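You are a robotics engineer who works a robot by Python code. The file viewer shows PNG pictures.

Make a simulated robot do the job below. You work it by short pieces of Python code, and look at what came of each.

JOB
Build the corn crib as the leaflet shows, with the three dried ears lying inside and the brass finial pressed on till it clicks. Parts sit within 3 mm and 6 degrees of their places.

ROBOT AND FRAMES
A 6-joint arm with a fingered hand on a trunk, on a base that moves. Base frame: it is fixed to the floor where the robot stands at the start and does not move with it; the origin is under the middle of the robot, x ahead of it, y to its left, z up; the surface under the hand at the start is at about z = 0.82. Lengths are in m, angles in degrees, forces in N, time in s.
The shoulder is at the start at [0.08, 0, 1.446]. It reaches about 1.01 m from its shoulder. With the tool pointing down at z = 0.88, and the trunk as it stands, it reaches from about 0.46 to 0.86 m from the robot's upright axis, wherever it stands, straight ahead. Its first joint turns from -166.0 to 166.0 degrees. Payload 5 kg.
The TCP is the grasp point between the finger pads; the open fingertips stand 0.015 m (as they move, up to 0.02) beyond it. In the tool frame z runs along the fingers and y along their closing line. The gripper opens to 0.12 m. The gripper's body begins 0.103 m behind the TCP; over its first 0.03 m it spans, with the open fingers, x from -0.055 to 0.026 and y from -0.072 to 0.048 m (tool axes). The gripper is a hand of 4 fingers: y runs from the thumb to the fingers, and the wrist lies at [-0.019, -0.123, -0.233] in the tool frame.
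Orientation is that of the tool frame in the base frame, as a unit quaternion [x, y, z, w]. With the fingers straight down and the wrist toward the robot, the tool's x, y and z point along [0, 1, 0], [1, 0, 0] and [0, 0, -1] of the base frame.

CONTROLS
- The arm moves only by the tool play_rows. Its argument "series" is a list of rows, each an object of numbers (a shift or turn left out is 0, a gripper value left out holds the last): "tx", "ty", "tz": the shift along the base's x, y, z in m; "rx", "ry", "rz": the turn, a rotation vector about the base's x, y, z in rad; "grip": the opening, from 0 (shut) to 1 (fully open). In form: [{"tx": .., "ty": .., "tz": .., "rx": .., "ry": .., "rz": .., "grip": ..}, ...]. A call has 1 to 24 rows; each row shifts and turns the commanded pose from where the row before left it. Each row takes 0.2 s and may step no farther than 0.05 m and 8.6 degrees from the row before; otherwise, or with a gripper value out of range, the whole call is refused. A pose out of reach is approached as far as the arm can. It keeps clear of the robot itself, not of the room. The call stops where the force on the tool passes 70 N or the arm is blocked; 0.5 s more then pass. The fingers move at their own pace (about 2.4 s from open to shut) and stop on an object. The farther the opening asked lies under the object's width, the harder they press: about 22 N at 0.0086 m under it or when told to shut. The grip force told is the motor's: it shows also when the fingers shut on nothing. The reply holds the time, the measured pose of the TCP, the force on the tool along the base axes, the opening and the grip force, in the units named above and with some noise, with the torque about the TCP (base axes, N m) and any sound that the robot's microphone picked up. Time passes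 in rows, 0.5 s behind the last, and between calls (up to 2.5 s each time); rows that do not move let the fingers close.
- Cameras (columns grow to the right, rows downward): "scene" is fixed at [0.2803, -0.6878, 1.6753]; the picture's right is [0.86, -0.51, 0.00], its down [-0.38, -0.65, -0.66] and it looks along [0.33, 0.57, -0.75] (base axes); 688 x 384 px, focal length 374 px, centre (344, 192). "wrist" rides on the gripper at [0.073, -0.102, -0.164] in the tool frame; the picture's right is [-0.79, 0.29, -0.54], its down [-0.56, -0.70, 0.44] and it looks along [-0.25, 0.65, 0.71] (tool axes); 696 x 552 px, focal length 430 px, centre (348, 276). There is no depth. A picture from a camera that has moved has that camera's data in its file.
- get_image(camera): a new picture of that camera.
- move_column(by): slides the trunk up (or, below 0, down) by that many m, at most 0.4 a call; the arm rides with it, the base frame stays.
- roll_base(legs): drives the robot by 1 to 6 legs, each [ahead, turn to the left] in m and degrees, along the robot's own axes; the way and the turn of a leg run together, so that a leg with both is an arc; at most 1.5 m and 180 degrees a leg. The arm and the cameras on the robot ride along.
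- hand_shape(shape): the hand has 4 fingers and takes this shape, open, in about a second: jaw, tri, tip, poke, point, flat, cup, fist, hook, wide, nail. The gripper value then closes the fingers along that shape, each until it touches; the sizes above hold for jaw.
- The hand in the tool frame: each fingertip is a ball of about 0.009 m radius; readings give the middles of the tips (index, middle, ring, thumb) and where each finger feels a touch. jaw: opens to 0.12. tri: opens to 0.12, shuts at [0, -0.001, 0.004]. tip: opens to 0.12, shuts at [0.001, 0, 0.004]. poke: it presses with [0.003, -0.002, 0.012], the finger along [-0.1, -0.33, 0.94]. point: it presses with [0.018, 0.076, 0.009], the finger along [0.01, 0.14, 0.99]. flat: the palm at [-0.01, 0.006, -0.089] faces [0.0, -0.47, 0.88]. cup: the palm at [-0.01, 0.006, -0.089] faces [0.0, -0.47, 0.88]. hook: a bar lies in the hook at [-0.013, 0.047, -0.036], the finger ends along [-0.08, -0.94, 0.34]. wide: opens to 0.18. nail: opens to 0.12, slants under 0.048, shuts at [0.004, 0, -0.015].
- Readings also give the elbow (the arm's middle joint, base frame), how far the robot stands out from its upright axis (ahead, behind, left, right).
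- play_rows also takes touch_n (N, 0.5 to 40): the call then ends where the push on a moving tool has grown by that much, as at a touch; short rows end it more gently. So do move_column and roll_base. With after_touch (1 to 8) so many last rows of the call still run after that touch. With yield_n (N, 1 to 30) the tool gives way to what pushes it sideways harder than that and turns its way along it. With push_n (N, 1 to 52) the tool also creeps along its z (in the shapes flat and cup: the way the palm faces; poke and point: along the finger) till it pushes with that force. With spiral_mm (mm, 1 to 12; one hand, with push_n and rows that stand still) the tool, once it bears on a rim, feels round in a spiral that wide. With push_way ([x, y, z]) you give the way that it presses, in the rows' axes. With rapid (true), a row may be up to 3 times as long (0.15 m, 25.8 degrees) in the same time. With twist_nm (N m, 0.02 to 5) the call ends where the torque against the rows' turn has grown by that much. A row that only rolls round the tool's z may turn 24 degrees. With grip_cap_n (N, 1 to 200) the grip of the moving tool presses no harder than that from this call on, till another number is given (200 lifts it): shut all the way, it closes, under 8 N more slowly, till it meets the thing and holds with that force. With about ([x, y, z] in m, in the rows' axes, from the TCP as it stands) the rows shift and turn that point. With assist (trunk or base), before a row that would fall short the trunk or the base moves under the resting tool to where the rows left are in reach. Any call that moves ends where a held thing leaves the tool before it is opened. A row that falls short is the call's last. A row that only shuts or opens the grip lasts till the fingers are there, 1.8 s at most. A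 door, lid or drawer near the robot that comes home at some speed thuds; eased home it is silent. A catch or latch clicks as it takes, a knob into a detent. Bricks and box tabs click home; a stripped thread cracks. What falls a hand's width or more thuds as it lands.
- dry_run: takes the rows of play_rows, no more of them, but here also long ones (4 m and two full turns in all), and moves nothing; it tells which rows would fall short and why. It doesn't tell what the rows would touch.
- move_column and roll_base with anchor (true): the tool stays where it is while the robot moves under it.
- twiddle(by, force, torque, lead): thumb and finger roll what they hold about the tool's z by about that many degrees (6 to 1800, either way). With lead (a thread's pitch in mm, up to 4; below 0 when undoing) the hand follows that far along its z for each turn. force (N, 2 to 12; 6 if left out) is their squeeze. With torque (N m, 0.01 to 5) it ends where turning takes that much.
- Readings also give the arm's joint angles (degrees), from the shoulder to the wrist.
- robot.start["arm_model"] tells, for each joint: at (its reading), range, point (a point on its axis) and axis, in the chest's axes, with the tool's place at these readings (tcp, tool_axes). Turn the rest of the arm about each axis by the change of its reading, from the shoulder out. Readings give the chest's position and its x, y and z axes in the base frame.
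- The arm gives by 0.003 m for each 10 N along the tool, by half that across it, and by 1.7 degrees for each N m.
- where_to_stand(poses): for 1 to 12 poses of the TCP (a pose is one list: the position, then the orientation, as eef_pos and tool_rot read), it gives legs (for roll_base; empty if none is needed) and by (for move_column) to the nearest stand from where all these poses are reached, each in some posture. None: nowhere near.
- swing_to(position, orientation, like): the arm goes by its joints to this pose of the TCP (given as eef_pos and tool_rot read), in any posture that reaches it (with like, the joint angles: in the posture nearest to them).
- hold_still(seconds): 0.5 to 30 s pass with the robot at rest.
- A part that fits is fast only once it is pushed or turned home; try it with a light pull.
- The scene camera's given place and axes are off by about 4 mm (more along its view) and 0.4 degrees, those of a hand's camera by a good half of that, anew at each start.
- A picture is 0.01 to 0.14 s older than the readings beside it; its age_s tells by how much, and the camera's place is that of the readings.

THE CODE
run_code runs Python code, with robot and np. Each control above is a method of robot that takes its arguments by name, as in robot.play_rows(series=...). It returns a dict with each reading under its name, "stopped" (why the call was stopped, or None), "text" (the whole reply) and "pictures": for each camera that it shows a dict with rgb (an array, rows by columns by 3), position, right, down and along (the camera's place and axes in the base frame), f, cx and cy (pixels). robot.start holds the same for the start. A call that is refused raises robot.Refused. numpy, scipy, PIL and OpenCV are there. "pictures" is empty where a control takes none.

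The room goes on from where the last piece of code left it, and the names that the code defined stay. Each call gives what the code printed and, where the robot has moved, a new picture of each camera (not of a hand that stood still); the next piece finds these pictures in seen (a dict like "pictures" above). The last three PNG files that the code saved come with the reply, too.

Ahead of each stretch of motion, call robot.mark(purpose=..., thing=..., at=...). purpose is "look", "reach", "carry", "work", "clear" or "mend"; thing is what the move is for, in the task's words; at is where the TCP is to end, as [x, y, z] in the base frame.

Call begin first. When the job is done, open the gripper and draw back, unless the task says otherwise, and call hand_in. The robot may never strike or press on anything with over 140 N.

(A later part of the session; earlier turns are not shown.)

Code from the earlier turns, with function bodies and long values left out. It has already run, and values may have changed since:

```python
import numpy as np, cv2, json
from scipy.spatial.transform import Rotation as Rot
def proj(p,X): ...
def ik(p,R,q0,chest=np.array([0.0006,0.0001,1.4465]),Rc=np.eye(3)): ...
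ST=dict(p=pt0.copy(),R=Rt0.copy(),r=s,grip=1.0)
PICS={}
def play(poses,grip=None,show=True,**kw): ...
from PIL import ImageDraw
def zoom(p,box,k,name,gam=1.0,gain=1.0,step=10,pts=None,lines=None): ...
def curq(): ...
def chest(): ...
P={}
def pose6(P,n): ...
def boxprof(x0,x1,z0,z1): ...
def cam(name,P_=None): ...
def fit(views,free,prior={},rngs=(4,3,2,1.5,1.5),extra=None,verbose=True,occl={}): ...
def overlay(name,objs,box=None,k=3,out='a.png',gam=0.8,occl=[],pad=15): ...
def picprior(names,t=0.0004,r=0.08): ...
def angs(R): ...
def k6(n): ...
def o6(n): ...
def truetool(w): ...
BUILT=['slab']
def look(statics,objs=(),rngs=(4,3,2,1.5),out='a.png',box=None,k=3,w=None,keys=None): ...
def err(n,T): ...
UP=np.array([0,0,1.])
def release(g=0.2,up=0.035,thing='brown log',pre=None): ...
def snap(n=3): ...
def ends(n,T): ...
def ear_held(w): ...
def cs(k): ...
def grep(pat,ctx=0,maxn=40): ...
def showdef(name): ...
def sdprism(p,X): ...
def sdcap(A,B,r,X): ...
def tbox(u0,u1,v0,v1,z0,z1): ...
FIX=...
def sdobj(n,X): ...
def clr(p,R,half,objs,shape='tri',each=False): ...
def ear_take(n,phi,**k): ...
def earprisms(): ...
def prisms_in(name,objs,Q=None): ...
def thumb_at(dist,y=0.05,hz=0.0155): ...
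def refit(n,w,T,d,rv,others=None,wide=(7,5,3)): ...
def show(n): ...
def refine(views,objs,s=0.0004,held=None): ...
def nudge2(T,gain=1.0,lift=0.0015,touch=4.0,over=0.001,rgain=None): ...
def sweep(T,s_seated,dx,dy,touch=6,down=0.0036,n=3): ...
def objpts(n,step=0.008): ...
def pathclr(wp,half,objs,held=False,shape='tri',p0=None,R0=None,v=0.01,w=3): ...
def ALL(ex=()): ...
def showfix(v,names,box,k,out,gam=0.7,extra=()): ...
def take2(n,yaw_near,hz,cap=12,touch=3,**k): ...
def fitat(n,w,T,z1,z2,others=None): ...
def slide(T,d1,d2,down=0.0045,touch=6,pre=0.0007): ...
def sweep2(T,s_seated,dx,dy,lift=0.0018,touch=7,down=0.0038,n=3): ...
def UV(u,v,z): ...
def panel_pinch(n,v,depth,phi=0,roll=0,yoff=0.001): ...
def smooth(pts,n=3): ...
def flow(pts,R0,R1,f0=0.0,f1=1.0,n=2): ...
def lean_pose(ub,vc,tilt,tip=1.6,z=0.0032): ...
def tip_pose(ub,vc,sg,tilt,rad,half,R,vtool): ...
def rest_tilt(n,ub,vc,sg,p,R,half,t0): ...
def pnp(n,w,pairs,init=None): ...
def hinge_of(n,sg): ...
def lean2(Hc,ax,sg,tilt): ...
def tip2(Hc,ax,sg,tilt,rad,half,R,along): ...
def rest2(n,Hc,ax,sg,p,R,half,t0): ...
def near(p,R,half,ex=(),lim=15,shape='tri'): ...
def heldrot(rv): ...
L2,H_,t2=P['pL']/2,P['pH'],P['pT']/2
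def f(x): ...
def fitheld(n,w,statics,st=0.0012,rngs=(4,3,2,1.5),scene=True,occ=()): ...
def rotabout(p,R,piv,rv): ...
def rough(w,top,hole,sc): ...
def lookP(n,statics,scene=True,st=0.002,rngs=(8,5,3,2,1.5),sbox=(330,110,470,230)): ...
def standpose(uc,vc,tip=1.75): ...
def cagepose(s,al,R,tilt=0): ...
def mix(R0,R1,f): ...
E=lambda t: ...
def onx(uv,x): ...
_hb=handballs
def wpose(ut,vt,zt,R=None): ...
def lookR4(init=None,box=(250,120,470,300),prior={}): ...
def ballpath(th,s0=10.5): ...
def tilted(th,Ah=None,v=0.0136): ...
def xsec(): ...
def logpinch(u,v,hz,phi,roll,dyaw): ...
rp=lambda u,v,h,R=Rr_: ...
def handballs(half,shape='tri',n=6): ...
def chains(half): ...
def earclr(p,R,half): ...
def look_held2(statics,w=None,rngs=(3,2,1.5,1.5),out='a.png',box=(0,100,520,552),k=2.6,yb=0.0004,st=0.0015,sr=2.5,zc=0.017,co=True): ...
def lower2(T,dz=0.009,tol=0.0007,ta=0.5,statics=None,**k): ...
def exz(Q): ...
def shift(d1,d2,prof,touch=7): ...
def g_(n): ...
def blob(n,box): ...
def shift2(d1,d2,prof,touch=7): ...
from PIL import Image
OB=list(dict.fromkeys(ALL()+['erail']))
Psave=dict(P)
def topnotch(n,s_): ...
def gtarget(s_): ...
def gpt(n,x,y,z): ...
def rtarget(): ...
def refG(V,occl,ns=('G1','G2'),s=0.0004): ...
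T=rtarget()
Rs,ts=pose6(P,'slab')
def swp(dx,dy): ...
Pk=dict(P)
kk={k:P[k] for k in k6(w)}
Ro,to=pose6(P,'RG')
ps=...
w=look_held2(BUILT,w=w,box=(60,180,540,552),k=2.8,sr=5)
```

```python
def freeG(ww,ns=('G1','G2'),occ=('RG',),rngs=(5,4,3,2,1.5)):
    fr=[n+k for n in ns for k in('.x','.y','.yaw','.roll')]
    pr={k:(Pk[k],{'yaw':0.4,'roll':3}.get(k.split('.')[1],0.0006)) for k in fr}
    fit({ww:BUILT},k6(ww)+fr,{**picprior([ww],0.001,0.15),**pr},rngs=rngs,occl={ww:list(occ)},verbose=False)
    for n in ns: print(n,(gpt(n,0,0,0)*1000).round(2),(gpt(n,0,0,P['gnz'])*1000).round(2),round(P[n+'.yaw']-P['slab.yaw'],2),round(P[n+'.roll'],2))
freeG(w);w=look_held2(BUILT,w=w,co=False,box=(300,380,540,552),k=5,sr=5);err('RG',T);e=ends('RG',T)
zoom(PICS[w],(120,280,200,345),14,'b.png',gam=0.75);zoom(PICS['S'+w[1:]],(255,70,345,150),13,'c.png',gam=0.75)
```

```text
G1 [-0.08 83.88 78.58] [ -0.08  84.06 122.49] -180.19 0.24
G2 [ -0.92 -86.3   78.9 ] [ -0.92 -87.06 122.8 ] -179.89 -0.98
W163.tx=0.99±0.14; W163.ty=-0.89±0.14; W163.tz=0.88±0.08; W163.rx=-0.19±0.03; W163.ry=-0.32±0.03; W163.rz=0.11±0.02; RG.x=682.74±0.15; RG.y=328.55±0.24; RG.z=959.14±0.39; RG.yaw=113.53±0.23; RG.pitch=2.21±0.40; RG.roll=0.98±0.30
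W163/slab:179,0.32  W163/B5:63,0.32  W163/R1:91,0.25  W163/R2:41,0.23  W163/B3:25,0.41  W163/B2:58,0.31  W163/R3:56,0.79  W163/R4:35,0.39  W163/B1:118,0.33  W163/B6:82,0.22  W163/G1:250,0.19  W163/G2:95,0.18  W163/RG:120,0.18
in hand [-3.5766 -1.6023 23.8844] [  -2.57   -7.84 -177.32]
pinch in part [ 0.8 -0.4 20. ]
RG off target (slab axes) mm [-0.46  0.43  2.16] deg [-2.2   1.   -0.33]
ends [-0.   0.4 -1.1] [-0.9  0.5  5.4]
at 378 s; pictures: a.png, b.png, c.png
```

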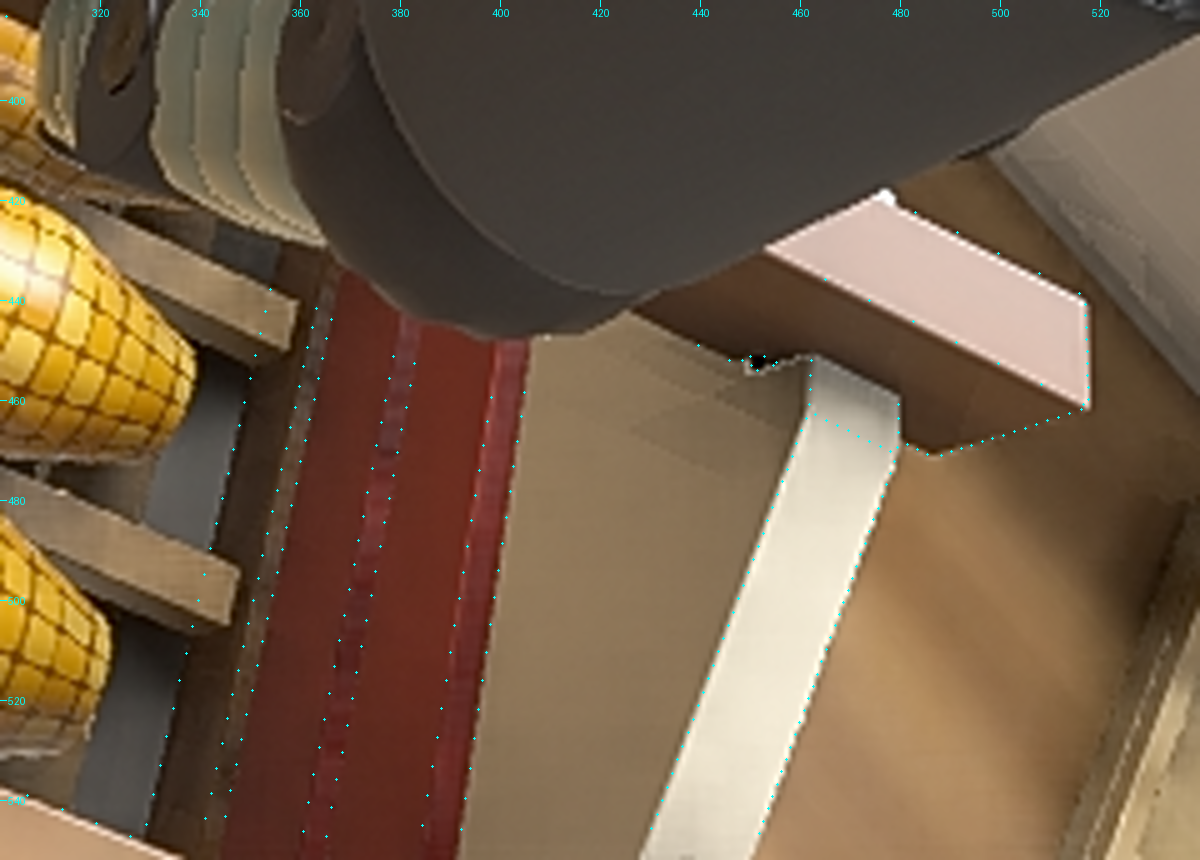

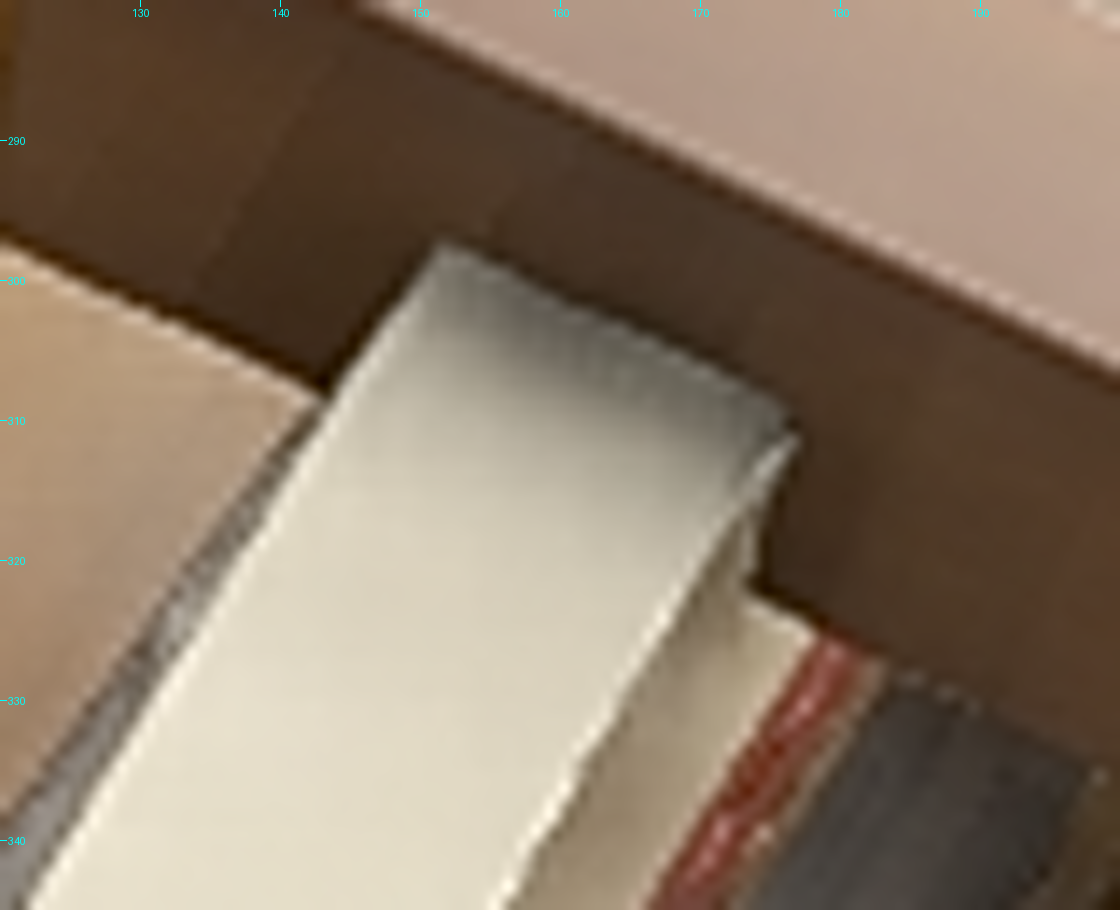

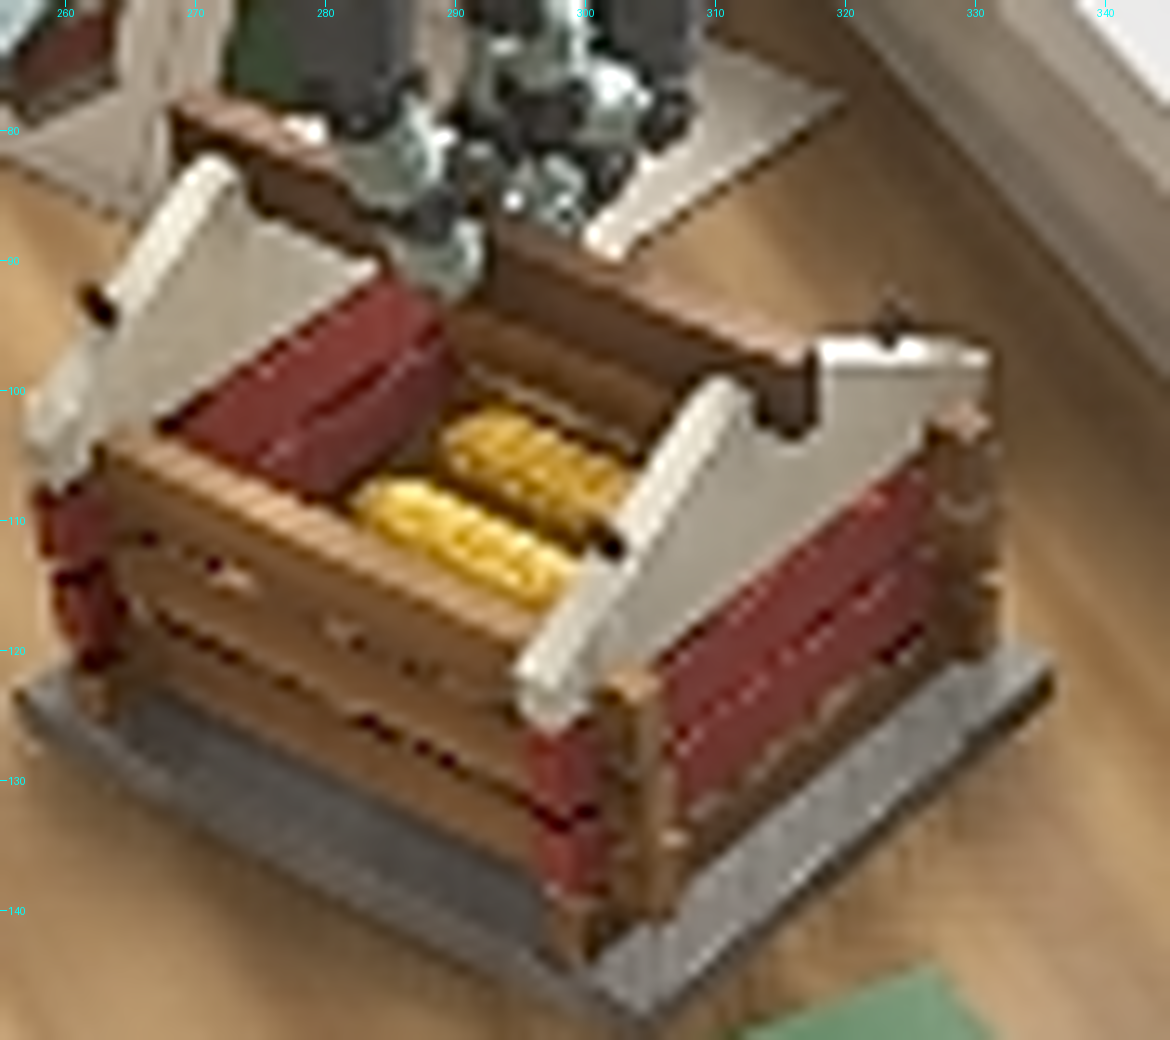

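```python
r=shift2((0.3,-1.3),(0.6,-1.3),[(0,1.3,1.6),(0.6,1.5,2.0),(1,1.4,1.7),(1,0.8,-0.2),(1,0.3,-2.2),(1,0,-3.9),(1,-0.2,-4.6)],touch=6)
w=snap();ST['p'],ST['R']=truetool(w);w=look_held2(BUILT,w=w,out=None,sr=5)
freeG(w);w=look_held2(BUILT,w=w,co=False,box=(60,180,540,552),k=2.8,sr=5);err('RG',T);e=ends('RG',T);zoom(PICS[w],(420,425,500,490),14,'b.png',gam=0.75)
```

```text
t=379.8 p=[0.6835, 0.3275, 0.9816] F=[0.5, 0.1, 2.0] T=[0.0, 0.06, -0.02] w=0.0035 gf=12.7 q=[-29.1, 17.4, 0.0, 93.9, 0.1, -72.3, 10.1] stop=None | touch: [[0.0109, 0.0043, 0.0045], [-0.0113, 0.0048, 0.0041], -, [-0.0004, -0.0082, 0.0045]] ; joints allow a turn about the tool's z of: [130.0, -120.0]
W164 [0.6837 0.3281 0.9816] [21.02 -1.6   6.46]
coarse (np.float64(-0.5), np.float64(0.0), 0, 0) 8.71
in hand [-3.5905 -1.5711 23.8844] [  -3.07   -7.84 -177.32]
W164.tx=0.70±0.15; W164.ty=-1.72±0.14; W164.tz=0.69±0.08; W164.rx=-0.27±0.03; W164.ry=-0.17±0.03; W164.rz=0.09±0.03; RG.x=683.67±0.15; RG.y=327.72±0.24; RG.z=957.52±0.40; RG.yaw=113.86±0.22; RG.pitch=1.03±0.40; RG.roll=0.89±0.30
W164/slab:170,0.39  W164/B5:60,0.28  W164/R1:93,0.42  W164/R2:43,0.54  W164/B3:24,0.54  W164/B2:56,0.21  W164/R3:66,0.33  W164/R4:36,0.52  W164/B1:116,0.27  W164/B6:81,0.26  W164/G1:246,0.25  W164/G2:99,0.60  W164/RG:119,0.17
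in hand [-3.3869 -1.5691 23.9059] [  -2.99   -7.51 -177.47]
pinch in part [ 0.7 -0.3 20. ]
G1 [-0.12 83.77 78.58] [ -0.12  83.65 122.49] -180.21 -0.17
G2 [ -0.2  -86.43  78.9 ] [ -0.2  -86.72 122.8 ] -179.96 -0.38
W164.tx=1.08±0.14; W164.ty=-1.25±0.13; W164.tz=1.10±0.07; W164.rx=-0.24±0.03; W164.ry=-0.25±0.03; W164.rz=0.17±0.02; RG.x=683.80±0.15; RG.y=327.55±0.24; RG.z=957.05±0.40; RG.yaw=113.86±0.22; RG.pitch=0.92±0.40; RG.roll=0.89±0.30
W164/slab:171,0.34  W164/B5:60,0.33  W164/R1:93,0.32  W164/R2:43,0.20  W164/B3:24,0.34  W164/B2:57,0.28  W164/R3:63,0.31  W164/R4:36,0.36  W164/B1:118,0.30  W164/B6:82,0.23  W164/G1:247,0.23  W164/G2:103,0.15  W164/RG:119,0.17
in hand [-3.367  -1.5731 23.9047] [  -2.98   -7.52 -177.47]
pinch in part [ 0.7 -0.4 20. ]
RG off target (slab axes) mm [ 0.09 -0.91  0.07] deg [-0.91  0.89  0.01]
ends [ 0.1 -0.9 -1.3] [ 0.1 -0.9  1.4]
at 380 s; pictures: scene, wrist, a.png, b.png
```

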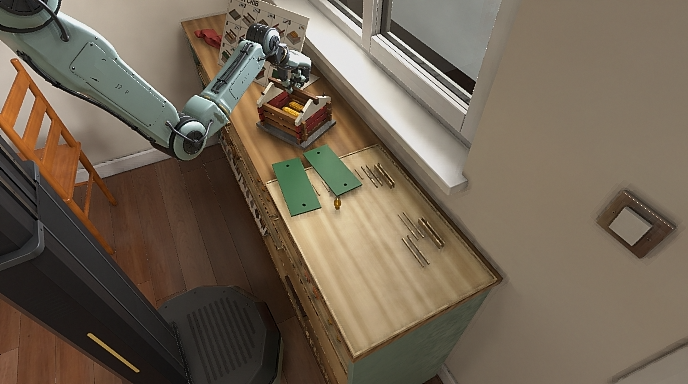

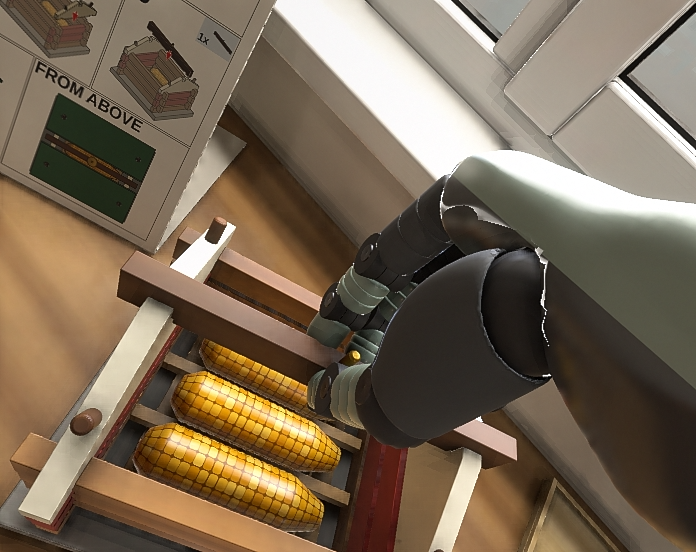

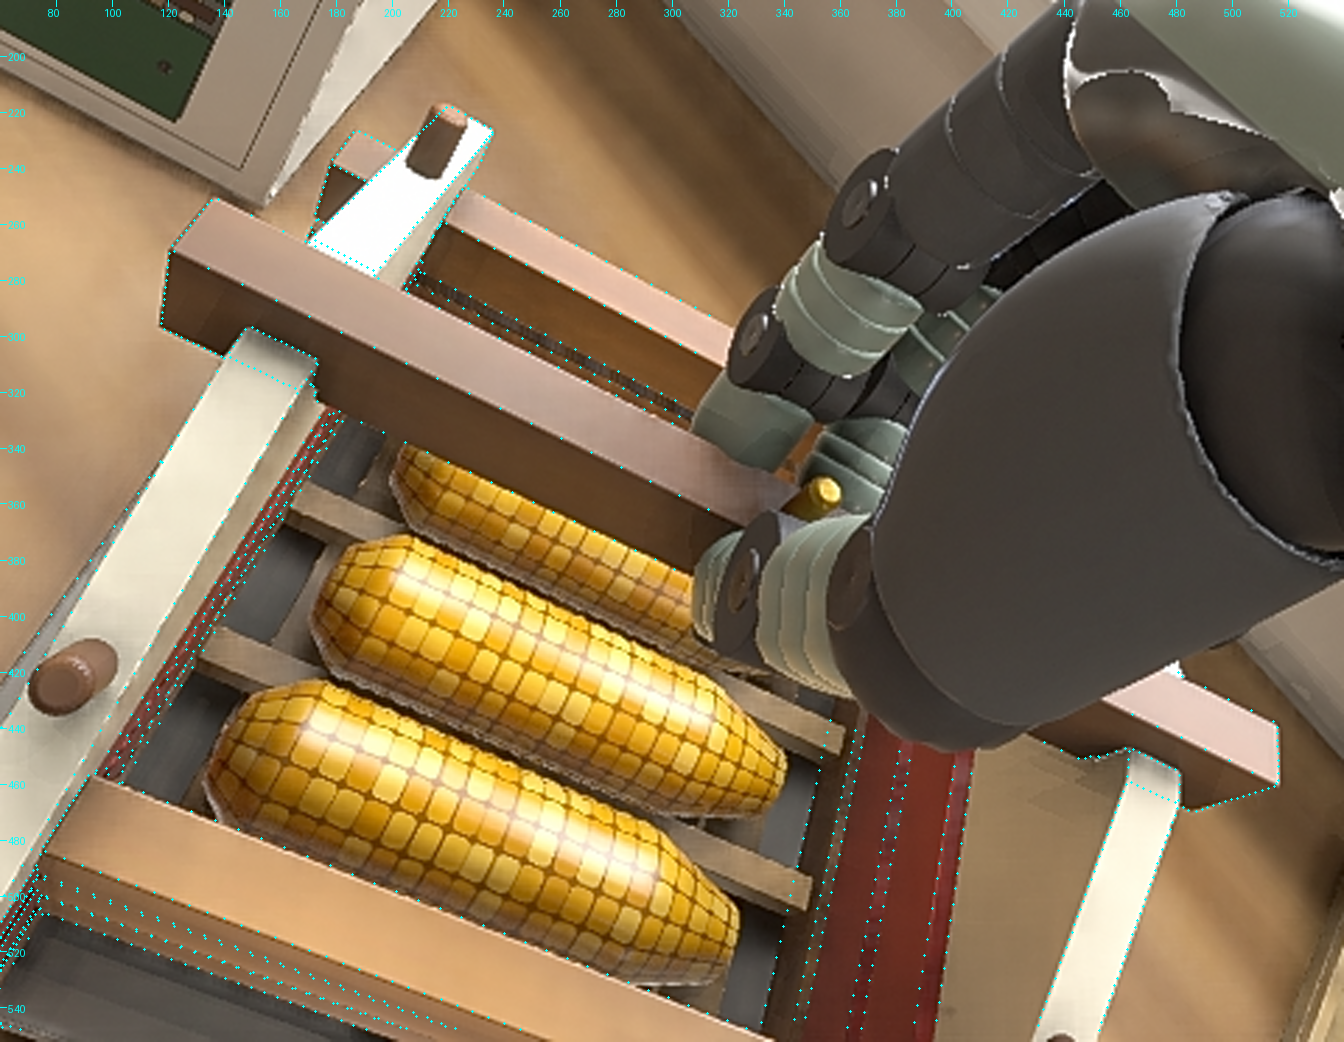

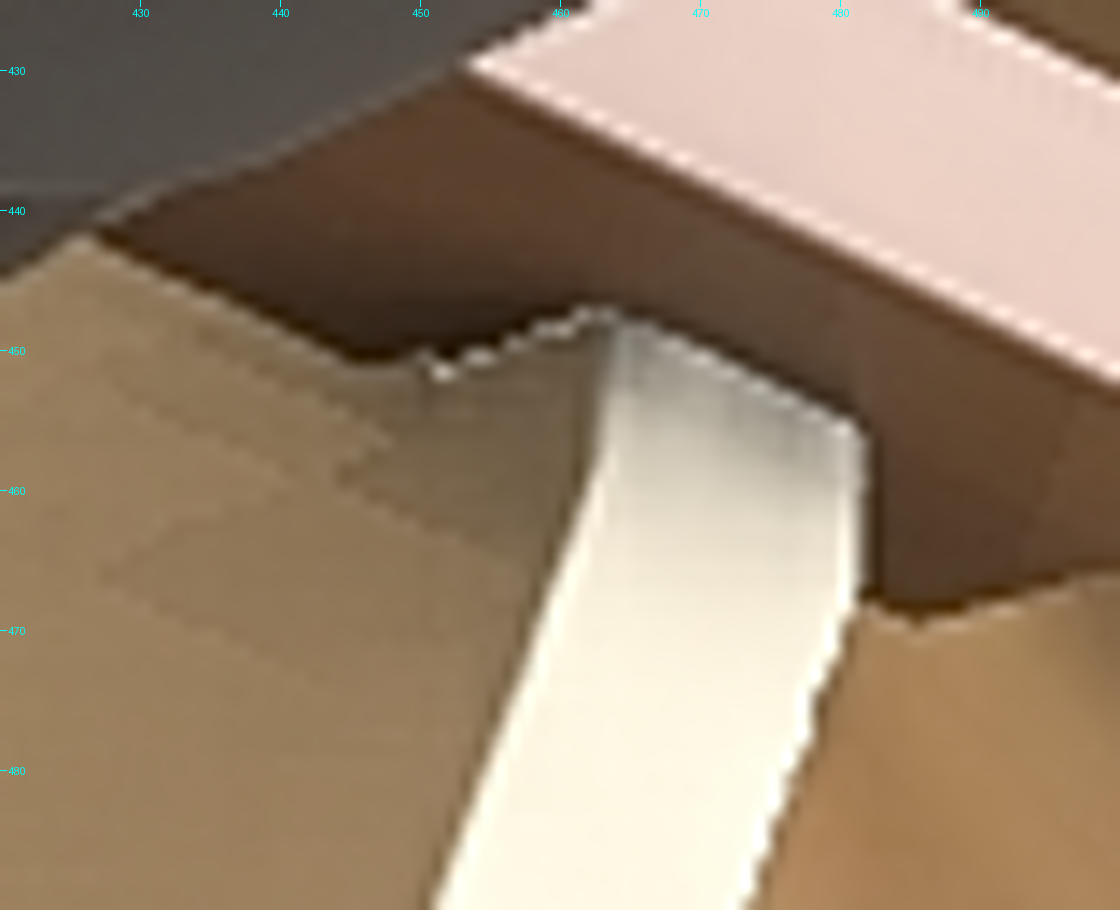

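```python
r=release(g=0.2,up=0.036,thing='ridge beam',pre=[(ST['p']+UP*0.0003+Rs[:,1]*0.0004,ST['R'].copy())])
w=snap();P['RG.roll']=0.;P['RG.pitch']=0.
fit({w:BUILT},k6(w),picprior([w],0.001,0.15),rngs=(5,3,2),verbose=False)
Pk=dict(P);freeG(w,occ=())
w=look(BUILT[:-1],['RG'],w=w,box=(40,200,520,552),k=2.8,keys=o6('RG'));err('RG',T);e=ends('RG',T);print(BUILT)
```

```text
t=382.4 p=[0.6843, 0.3275, 1.0151] F=[0.3, -1.7, -0.9] T=[0.0, -0.01, -0.02] w=0.0252 gf=0.0 q=[-29.1, 18.8, 0.0, 98.0, 0.1, -77.8, 10.0] stop=None | joints allow a turn about the tool's z of: [100.0, -130.0]
W165 [0.6836 0.3282 1.0157] [21.03 -1.63  6.46]
G1 [-0.15 83.78 78.58] [ -0.15  83.6  122.49] -180.22 -0.24
G2 [ -0.25 -86.52  78.9 ] [ -0.25 -86.82 122.8 ] -179.97 -0.39
W165.tx=2.23±0.17; W165.ty=-1.05±0.17; W165.tz=0.02±0.09; W165.rx=-0.17±0.03; W165.ry=-0.28±0.03; W165.rz=0.20±0.03; RG.x=683.45±0.19; RG.y=327.47±0.32; RG.z=957.62±0.66; RG.yaw=113.96±0.31; RG.pitch=0.77±0.67; RG.roll=1.17±0.36
W165/slab:174,0.24  W165/B5:57,0.26  W165/R1:86,0.35  W165/R2:44,0.20  W165/B3:52,0.35  W165/B2:48,0.06  W165/R3:57,0.79  W165/R4:39,0.44  W165/B1:113,0.19  W165/B6:110,0.19  W165/G1:234,0.15  W165/G2:93,0.14  W165/RG:107,0.15
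RG off target (slab axes) mm [-0.26 -0.85  0.64] deg [-0.77  1.18  0.12]
ends [-0.4 -0.9 -0.5] [-0.1 -0.8  1.8]
['slab', 'B4', 'B5', 'R1', 'R2', 'B3', 'B2', 'R3', 'R4', 'B1', 'B6', 'G1', 'G2', 'RG']
at 382 s; pictures: scene, wrist, a.png
```

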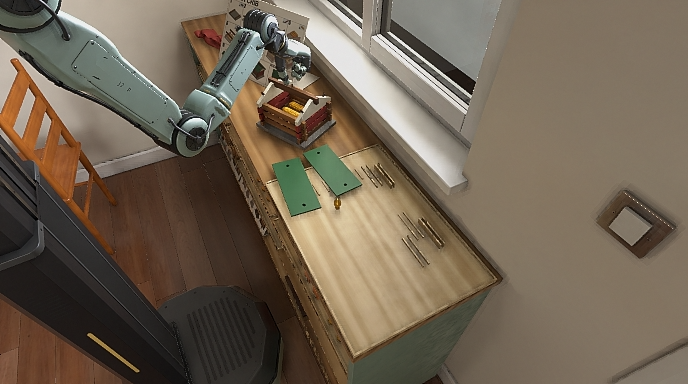

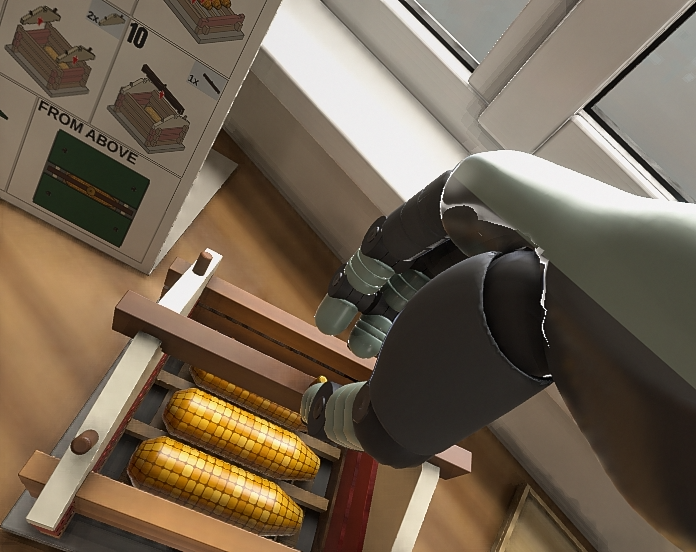

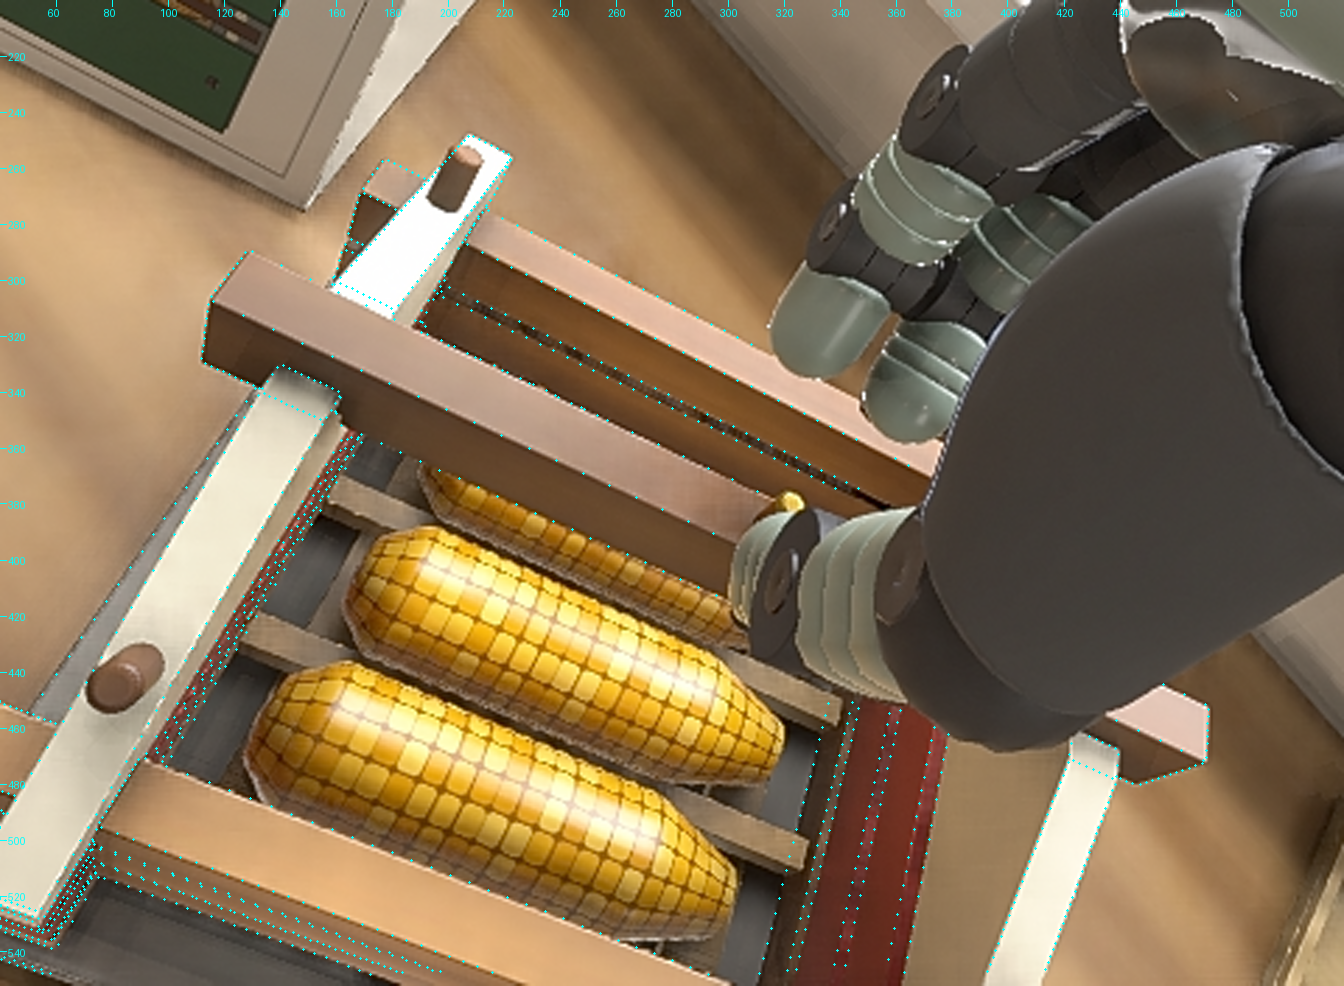

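```python
P['RG.roll']=0.;P['RG.pitch']=0.;P['RG.z']=T[1][2]+0.0002
import re
for k in sorted([k for k in grep.__globals__ if False]): pass
grep('def handballs')
B=_hb(55,'tri',2);print((B*1000).round(0)[:30].tolist())
print([ (k,PICS[k].get('tips')) for k in PICS if k[0]=='W' and PICS[k].get('tips') and abs(PICS[k]['tips'][3][1])>0.04][:12])
```

```text
code73 0 def handballs(half,shape='tri',n=6):
code78 1 def handballs(half,shape='tri',n=6):
code107 0 def handballs(half,shape='tri',n=6):
code166 5 def handballs(half,shape='tri',n=6):
code167 0 def handballs(half,shape='tri',n=6):
code179 0 def handballs(half,shape='tri',n=6):
code261 3 grep('def handballs')
[[12.0, 55.0, 4.0, 9.0], [12.0, 61.0, -12.0, 9.0], [12.0, 61.0, -12.0, 9.0], [12.0, 74.0, -32.0, 10.0], [12.0, 74.0, -32.0, 10.0], [12.0, 63.0, -48.0, 11.0], [11.0, 53.0, -65.0, 12.0], [11.0, 43.0, -82.0, 13.0], [12.0, 54.0, 6.0, 9.0], [-12.0, 55.0, 4.0, 9.0], [-12.0, 61.0, -12.0, 9.0], [-12.0, 61.0, -12.0, 9.0], [-12.0, 74.0, -32.0, 10.0], [-12.0, 74.0, -32.0, 10.0], [-12.0, 63.0, -48.0, 11.0], [-12.0, 53.0, -65.0, 12.0], [-12.0, 43.0, -82.0, 13.0], [-12.0, 54.0, 6.0, 9.0], [-34.0, -8.0, -66.0, 9.0], [-34.0, 2.0, -48.0, 9.0], [-34.0, 2.0, -48.0, 9.0], [-34.0, 22.0, -26.0, 10.0], [-34.0, 22.0, -26.0, 10.0], [-34.0, 27.0, -44.0, 11.0], [-34.0, 31.0, -62.0, 12.0], [-34.0, 36.0, -80.0, 13.0], [0.0, -55.0, 2.0, 9.0], [1.0, -66.0, -22.0, 10.0], [1.0, -66.0, -22.0, 10.0], [3.0, -62.0, -59.0, 13.0]]
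[('W92', [[0.0122, 0.0421, 0.0051], [-0.0097, 0.042, 0.0047], [-0.0333, -0.0081, -0.0645], [0.0001, -0.0426, 0.0046]]), ('W102', [[0.0111, 0.0423, 0.0053], [-0.0116, 0.0432, 0.0046], [-0.0333, -0.0078, -0.065], [0.0001, -0.0439, 0.0039]]), ('W104', [[0.0105, 0.0456, 0.0055], [-0.0115, 0.0458, 0.0046], [-0.0333, -0.0072, -0.0656], [0.0003, -0.0469, 0.0037]]), ('W105', [[0.0105, 0.0456, 0.0055], [-0.0105, 0.0472, 0.0046], [-0.0333, -0.0072, -0.0656], [0.0003, -0.0469, 0.0037]]), ('W106', [[0.0083, 0.0955, -0.017], [-0.0132, 0.0967, -0.0173], [-0.0358, 0.0904, -0.018], [-0.0008, -0.0992, -0.017]]), ('W107', [[0.0086, 0.0995, -0.0195], [-0.0148, 0.0985, -0.019], [-0.0358, 0.0997, -0.0234], [0.0003, -0.0999, -0.0188]]), ('W108', [[0.0079, 0.098, -0.0195], [-0.0149, 0.1, -0.0188], [-0.0358, 0.0997, -0.0234], [0.0003, -0.0999, -0.0188]]), ('W109', [[0.0072, 0.099, -0.0192], [-0.0147, 0.0992, -0.0183], [-0.0358, 0.0997, -0.0234], [0.0003, -0.0999, -0.0188]]), ('W110', [[0.0085, 0.0979, -0.0191], [-0.0142, 0.0994, -0.0191], [-0.0358, 0.0997, -0.0234], [0.0003, -0.0999, -0.0188]]), ('W111', [[0.0085, 0.0979, -0.0191], [-0.0142, 0.0994, -0.0191], [-0.0358, 0.0997, -0.0234], [0.0003, -0.0999, -0.0188]]), ('W112', [[0.0086, 0.0992, -0.0189], [-0.0137, 0.1003, -0.0186], [-0.0358, 0.0997, -0.0234], [0.0003, -0.0999, -0.0188]]), ('W113', [[0.0067, 0.0976, -0.019], [-0.0139, 0.0991, -0.0179], [-0.0358, 0.0997, -0.0234], [0.0003, -0.0999, -0.0188]])]
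at 382 s; pictures: none, as the robot has not moved
```

```python
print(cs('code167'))
def drawballs(ww,half,box,k,out):
    c=cam(ww);p,R=truetool(ww);B=_hb(half,'tri',4);X=B[:,:3]@R.T+p;I=zoom(PICS[ww],box,k,None,gam=0.7,step=20);D=ImageDraw.Draw(I)
    for x,r in zip(X,B[:,3]):
        d=(x-c['position'])@c['along']
        if d<0.08: continue
        u,v=proj(c,x[None])[0];rr=c['f']*r/d*k;a,b=(u-box[0])*k,(v-box[1])*k;D.ellipse([a-rr,b-rr,a+rr,b+rr],outline=(0,255,255))
    I.save(out)
drawballs('W105',46.5,(200,130,600,552),2.8,'a.png');Image.fromarray(PICS['W105']['rgb']).resize((1392,1104)).save('b.png')
w0=robot.start['pictures']['wrist'];Image.fromarray(w0['rgb']).resize((1392,1104)).save('c.png')
```

```text
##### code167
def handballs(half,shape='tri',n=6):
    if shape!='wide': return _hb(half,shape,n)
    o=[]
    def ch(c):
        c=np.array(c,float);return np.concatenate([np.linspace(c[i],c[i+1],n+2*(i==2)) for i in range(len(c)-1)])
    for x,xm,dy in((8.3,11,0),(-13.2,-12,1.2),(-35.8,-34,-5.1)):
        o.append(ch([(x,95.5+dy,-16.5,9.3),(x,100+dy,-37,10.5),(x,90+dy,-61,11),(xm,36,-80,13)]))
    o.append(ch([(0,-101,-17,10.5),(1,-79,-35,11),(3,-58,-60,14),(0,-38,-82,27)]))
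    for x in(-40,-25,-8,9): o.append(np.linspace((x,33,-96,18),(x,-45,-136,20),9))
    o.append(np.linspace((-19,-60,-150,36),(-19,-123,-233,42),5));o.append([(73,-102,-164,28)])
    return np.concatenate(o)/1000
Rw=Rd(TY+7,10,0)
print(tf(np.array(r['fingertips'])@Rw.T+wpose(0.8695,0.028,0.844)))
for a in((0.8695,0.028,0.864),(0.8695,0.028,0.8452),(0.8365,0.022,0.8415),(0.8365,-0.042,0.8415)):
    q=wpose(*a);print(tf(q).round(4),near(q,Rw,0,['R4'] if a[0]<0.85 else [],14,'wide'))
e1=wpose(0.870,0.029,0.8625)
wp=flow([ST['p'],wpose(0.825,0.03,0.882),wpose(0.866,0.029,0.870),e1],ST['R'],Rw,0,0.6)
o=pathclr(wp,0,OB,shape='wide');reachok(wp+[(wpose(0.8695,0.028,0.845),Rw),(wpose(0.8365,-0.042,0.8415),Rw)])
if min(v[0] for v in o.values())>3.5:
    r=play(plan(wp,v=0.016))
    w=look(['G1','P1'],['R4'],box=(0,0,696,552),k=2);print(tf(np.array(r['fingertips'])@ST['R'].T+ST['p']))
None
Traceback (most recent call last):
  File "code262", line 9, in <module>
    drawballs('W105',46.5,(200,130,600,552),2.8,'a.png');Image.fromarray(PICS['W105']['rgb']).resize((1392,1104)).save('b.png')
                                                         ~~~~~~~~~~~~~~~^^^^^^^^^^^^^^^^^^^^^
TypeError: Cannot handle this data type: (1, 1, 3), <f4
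at 382 s; pictures: a.png
```

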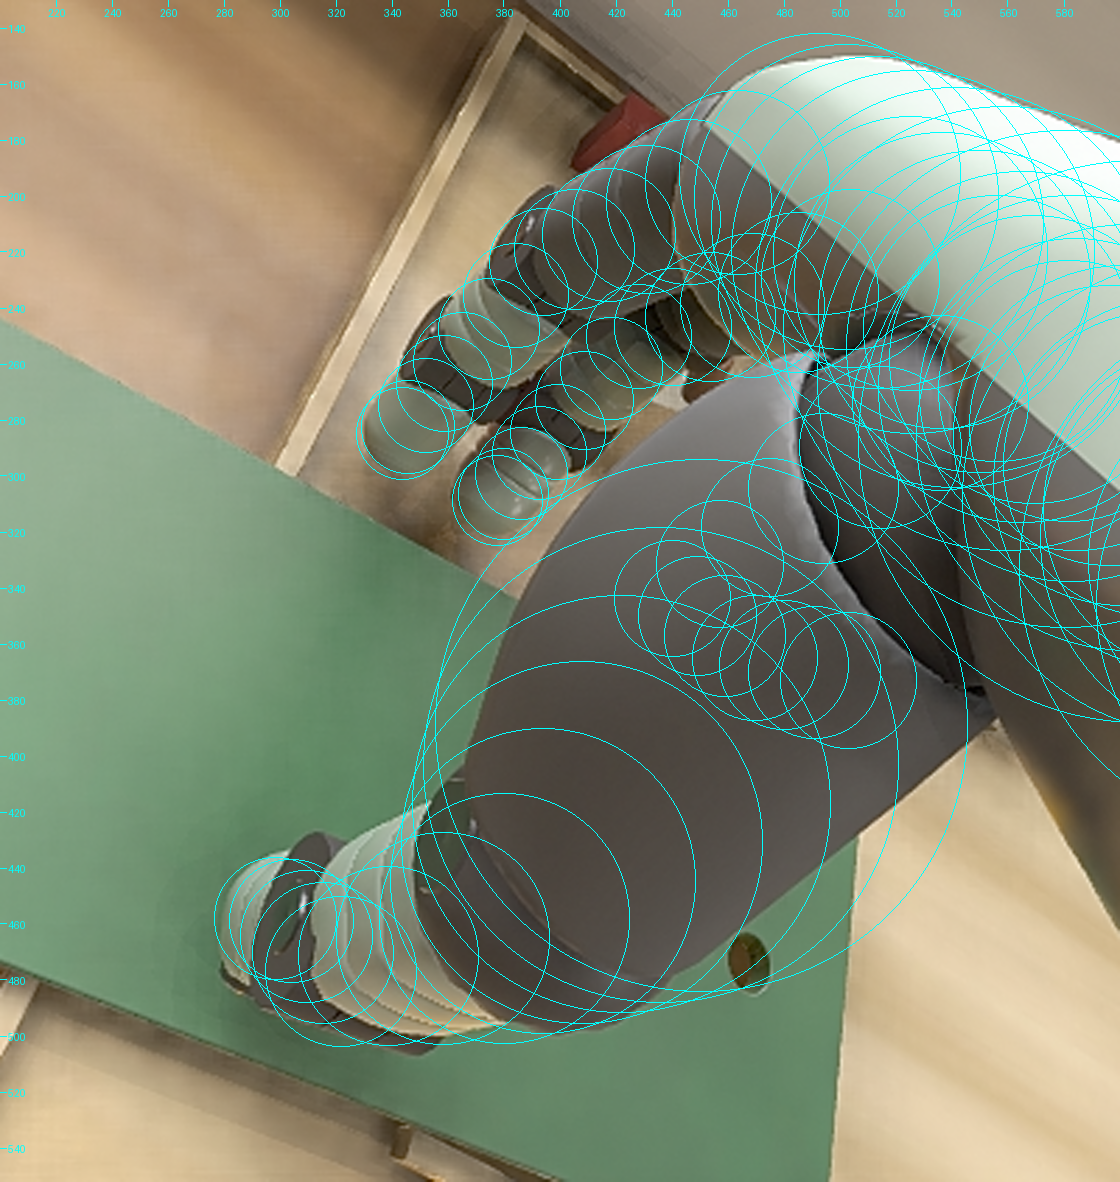

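```python
showdef('pegAB');showdef('cylsil')
PG=dict(x=0.0539,z=0.0318,L=0.0134,r=0.0037,a=28.1)
def peg(n,s_,Q=None):
    """base and tip (base frame) of the peg of gable n on the slab's +x (s_=1) or -x side"""
    R,t=pose6(P if Q is None else Q,n);k=s_*np.sign(R[:,0]@Rs[:,0]);a=np.radians(PG['a'])
    b=t+R@np.array([k*PG['x'],0,PG['z']]);return b,b+R@np.array([k*np.sin(a),0,np.cos(a)])*PG['L']
def circ(c0,ax,r,n=24):
    ax=ax/np.linalg.norm(ax);e1=np.cross(ax,[0.3,0.9,0.1]);e1/=np.linalg.norm(e1);e2=np.cross(ax,e1);th=np.linspace(0,2*np.pi,n,endpoint=False)
    return c0+r*(np.outer(np.cos(th),e1)+np.outer(np.sin(th),e2))
def pegtile(ww,n,s_,Q=None,h=20,k=9):
    c=cam(ww);b,t_=peg(n,s_,Q);m=proj(c,((b+t_)/2)[None])[0];box=(int(m[0])-h,int(m[1])-h,int(m[0])+h,int(m[1])+h)
    I=zoom(PICS[ww],box,k,None,gam=0.7,step=10);D=ImageDraw.Draw(I)
    for u,v in proj(c,np.r_[circ(b,t_-b,PG['r']),circ(t_,t_-b,PG['r']),[t_]]): a_,b_=(u-box[0])*k,(v-box[1])*k;D.ellipse([a_-1.5,b_-1.5,a_+1.5,b_+1.5],fill=(0,255,255))
    return I
def sheet(tiles,nc,out):
    W=max(t.size[0] for t in tiles);H=max(t.size[1] for t in tiles);S=Image.new('RGB',(W*nc,H*((len(tiles)+nc-1)//nc)))
    for i,t in enumerate(tiles): S.paste(t,(i%nc*W,i//nc*H))
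    S.save(out)
sheet([pegtile('W165','G1',1),pegtile('W165','G1',-1),pegtile('W164','G1',1),pegtile('W164','G1',-1),pegtile('W149','G1',1,Psave|{k:v for k,v in P.items() if k.startswith('G1')}),pegtile('W154','G2',1)],3,'a.png')
```

```text
# pegAB code45 def pegAB(x,L,s_=1):
    a=np.radians(P['g.ang']);A=np.array([s_*x,0,P['gE']+(P['gL']/2-x)*np.tan(a)]);return A,A+L*np.array([s_*np.sin(a),0,np.cos(a)])

# cylsil code45 def cylsil(c,A,B,r):
    ax=(B-A)/np.linalg.norm(B-A);n=np.cross(ax,c['position']-A);n/=np.linalg.norm(n)
    return [proj(c,X+s_*r*n) for X in(A,B) for s_ in(-1,1)]
at 382 s; pictures: a.png
```

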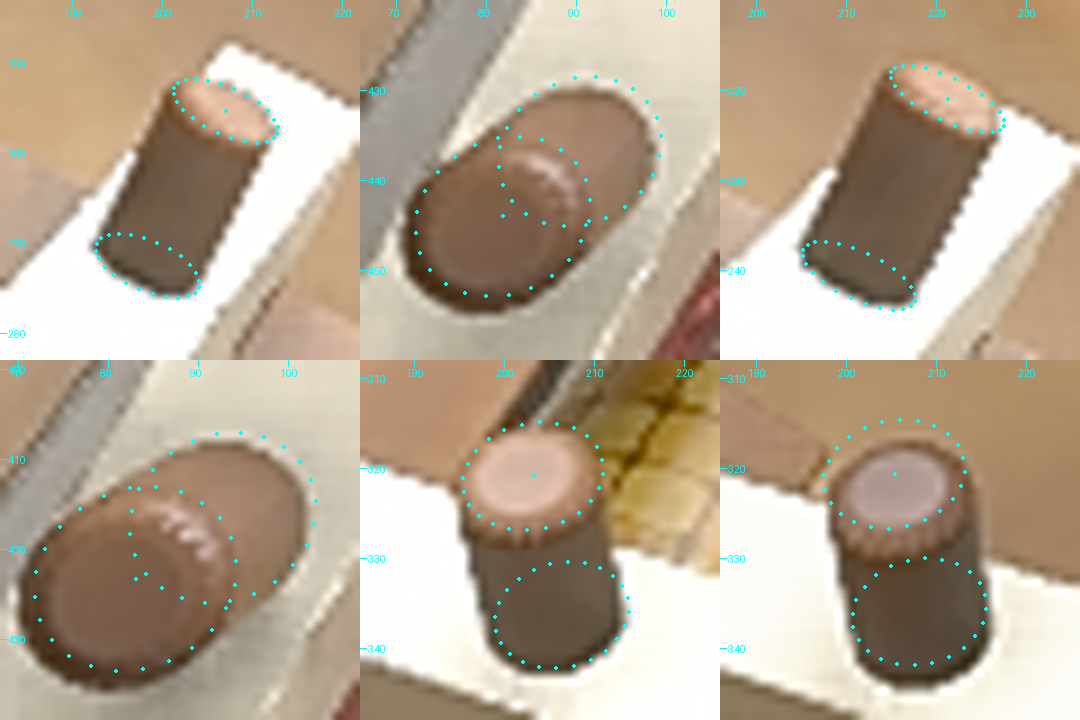

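```python
showdef('addpanel');showdef('sdobj');showdef('lookP');print(L2,H_,t2,FIX['finial'])
Rr_,tr_=pose6(P,'RG');FIX['pin']=[(boxprof(-0.0025,0.0025,P['rh'],P['rh']+0.0125),-0.0025,0.0025,Rr_,tr_)]
if 'pin' not in OB: OB.append('pin')
def roofpose(s_,h,tilt,dy=0.,dx=0.):
    """centre and axes (length to the left, width away from the robot, normal down) of a panel h over its seat, steeper by tilt"""
    (b1,t1),(b2,t2_)=peg('G1',s_),peg('G2',s_);a=(b1-b2)/np.linalg.norm(b1-b2);n=(t1-b1)+(t2_-b2);n-=a*(n@a);n/=np.linalg.norm(n)
    wv=np.cross(a,n);C=(b1+b2)/2+n*(h+P['pT']/2)+a*dy+wv*dx;M=Rot.from_rotvec(a*np.radians(tilt*s_)).as_matrix()
    return C,M@np.stack([a,wv,-n],1)
P['pT']=0.0047
c_,Rc=chest()
for s_,off in((1,0.013),(-1,0.0)):
    for h,tl in((0.0074,7),(0.009,4),(0.011,2),(0.025,7)):
        C,A=roofpose(s_,h,tl);p=C+A@np.array([off,0,-0.0045])
        q,e=ik(p,A,curq(),c_,Rc);print(s_,h,tl,p.round(3),angs(A).round(1),q.round(0),round(e,4),near(p,A,53,lim=14),near(p,A,59,lim=6))
    C,A=roofpose(s_,0.025,7);p=C+A@np.array([off,0,-0.0045])
    for dz in(0.03,0.06): print('  trunk',dz,ik(p,A,curq(),c_+UP*dz,Rc)[0].round(0),ik(p,A,curq(),c_+UP*dz,Rc)[1].round(4))
```

```text
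# addpanel code15 def addpanel(n,x,y,yaw):
    P.update({n+'.x':x,n+'.y':y,n+'.yaw':yaw,n+'.roll':0.})
    def f(Q,n=n):
        R,t=pose6(Q,n);return [(boxprof(-Q['pL']/2,Q['pL']/2,0,Q['pH']),-Q['pT']/2,Q['pT']/2,R,t)]
    OBJ[n]=f

# sdobj code73 def sdobj(n,X):
    if n in FIX: return np.min([sdprism(p,X) for p in FIX[n]],0)
    R,t=pose6(P,n)
    if n[0]=='E': t=np.r_[t[:2],P.get(n+'.z',T0+P['ez'])];return sdcap(t-R[:,0]*0.044,t+R[:,0]*0.04,0.0168,X)
    d=np.min([sdprism(p,X) for p in OBJ[n](P)],0)
    if n[0]=='G':
        for s_ in(1,-1):
            A,B=pegAB(PEG[0],PEG[1]-0.002,s_);d=np.minimum(d,sdcap(t+R@A,t+R@B,PEG[2],X))
    if n=='RG': d=np.minimum(d,sdcap(t+R@[0,0,0.02],t+R@[0,0,P['rh']+0.011],0.003,X))
    return d

# lookP code151 def lookP(n,statics,scene=True,st=0.002,rngs=(8,5,3,2,1.5),sbox=(330,110,470,230)):
    w=snap();fit({w:statics},k6(w),picprior([w],0.0012,0.2),rngs=(5,3),verbose=False,occl={w:[n]})
    p,R=truetool(w);setpose(n,R@HELD['R'],p+R@HELD['t']);fitheld(n,w,statics,st=st,rngs=rngs,scene=scene)
    overlay(w,statics+[n],box=(0,0,696,552),k=2);overlay('S'+w[1:],[n],box=sbox,k=7,out='b.png')
    Rp,t_=pose6(P,n)
    for X in((-L2,0,0),(L2,0,0),(-L2,0,H_),(L2,0,H_)): print(tf(t_+Rp@np.array(X)).round(4))
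    return w

0.10983796987380906 0.09126818578360041 0.0028967138883415834 [(array([[0.631, 0.872],
       [0.607, 0.872],
       [0.607, 0.82 ],
       [0.631, 0.82 ]]), -0.096, -0.072, array([[1., 0., 0.],
       [0., 1., 0.],
       [0., 0., 1.]]), array([0., 0., 0.]))]
1 0.0074 7 [0.735 0.365 0.961] [24.1 35.1 -0.1] [-30.  64.  12.  -0. -72.   6.] 0.0134 {'RG': 1.6, 'pin': 7.9} {'RG': 1.1, 'pin': 4.8}
1 0.009 4 [0.735 0.365 0.963] [24.1 32.1 -0.1] [-30.  64.  12.  -1. -70.   6.] 0.0033 {'RG': 0.5, 'pin': 7.4} {'RG': -0.3, 'pin': 4.3}
1 0.011 2 [0.736 0.365 0.964] [24.1 30.1 -0.1] [-30.  58.  24.  -1. -75.   6.] 0.0 {'RG': 0.7, 'pin': 7.4} {'RG': -0.4, 'pin': 4.3}
1 0.025 7 [0.742 0.368 0.977] [24.1 35.1 -0.1] [-30.  65.  12.  -0. -73.   6.] 0.0152 {} {}
  trunk 0.03 [-30.  63.  12.  -0. -70.   6.] 0.0233
  trunk 0.06 [-30.  61.  12.  -1. -67.   6.] 0.0323
-1 0.0074 7 [0.628 0.303 0.961] [ 24.3 -35.1  -0.1] [-35.  -7. 103. -24. -26.  25.] 0.0 {'RG': 1.3, 'pin': 6.5} {'RG': 0.7, 'pin': 3.0}
-1 0.009 4 [0.628 0.302 0.963] [ 24.2 -32.1  -0.1] [-35.  -6. 104. -20. -31.  21.] 0.0 {'RG': 0.3, 'pin': 5.9} {'RG': -0.7, 'pin': 2.4}
-1 0.011 2 [0.627 0.302 0.964] [ 24.2 -30.1  -0.1] [-35.  -6. 105. -18. -34.  19.] 0.0 {'RG': 0.4, 'pin': 5.9} {'RG': -0.7, 'pin': 2.4}
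-1 0.025 7 [0.621 0.299 0.977] [ 24.3 -35.1  -0.1] [-35.  -8. 106. -23. -28.  24.] 0.0 {} {}
  trunk 0.03 [-35.  -8. 101. -27. -24.  29.] 0.0
  trunk 0.06 [-35.  -8.  96. -34. -19.  36.] 0.0
at 382 s; pictures: none, as the robot has not moved
```

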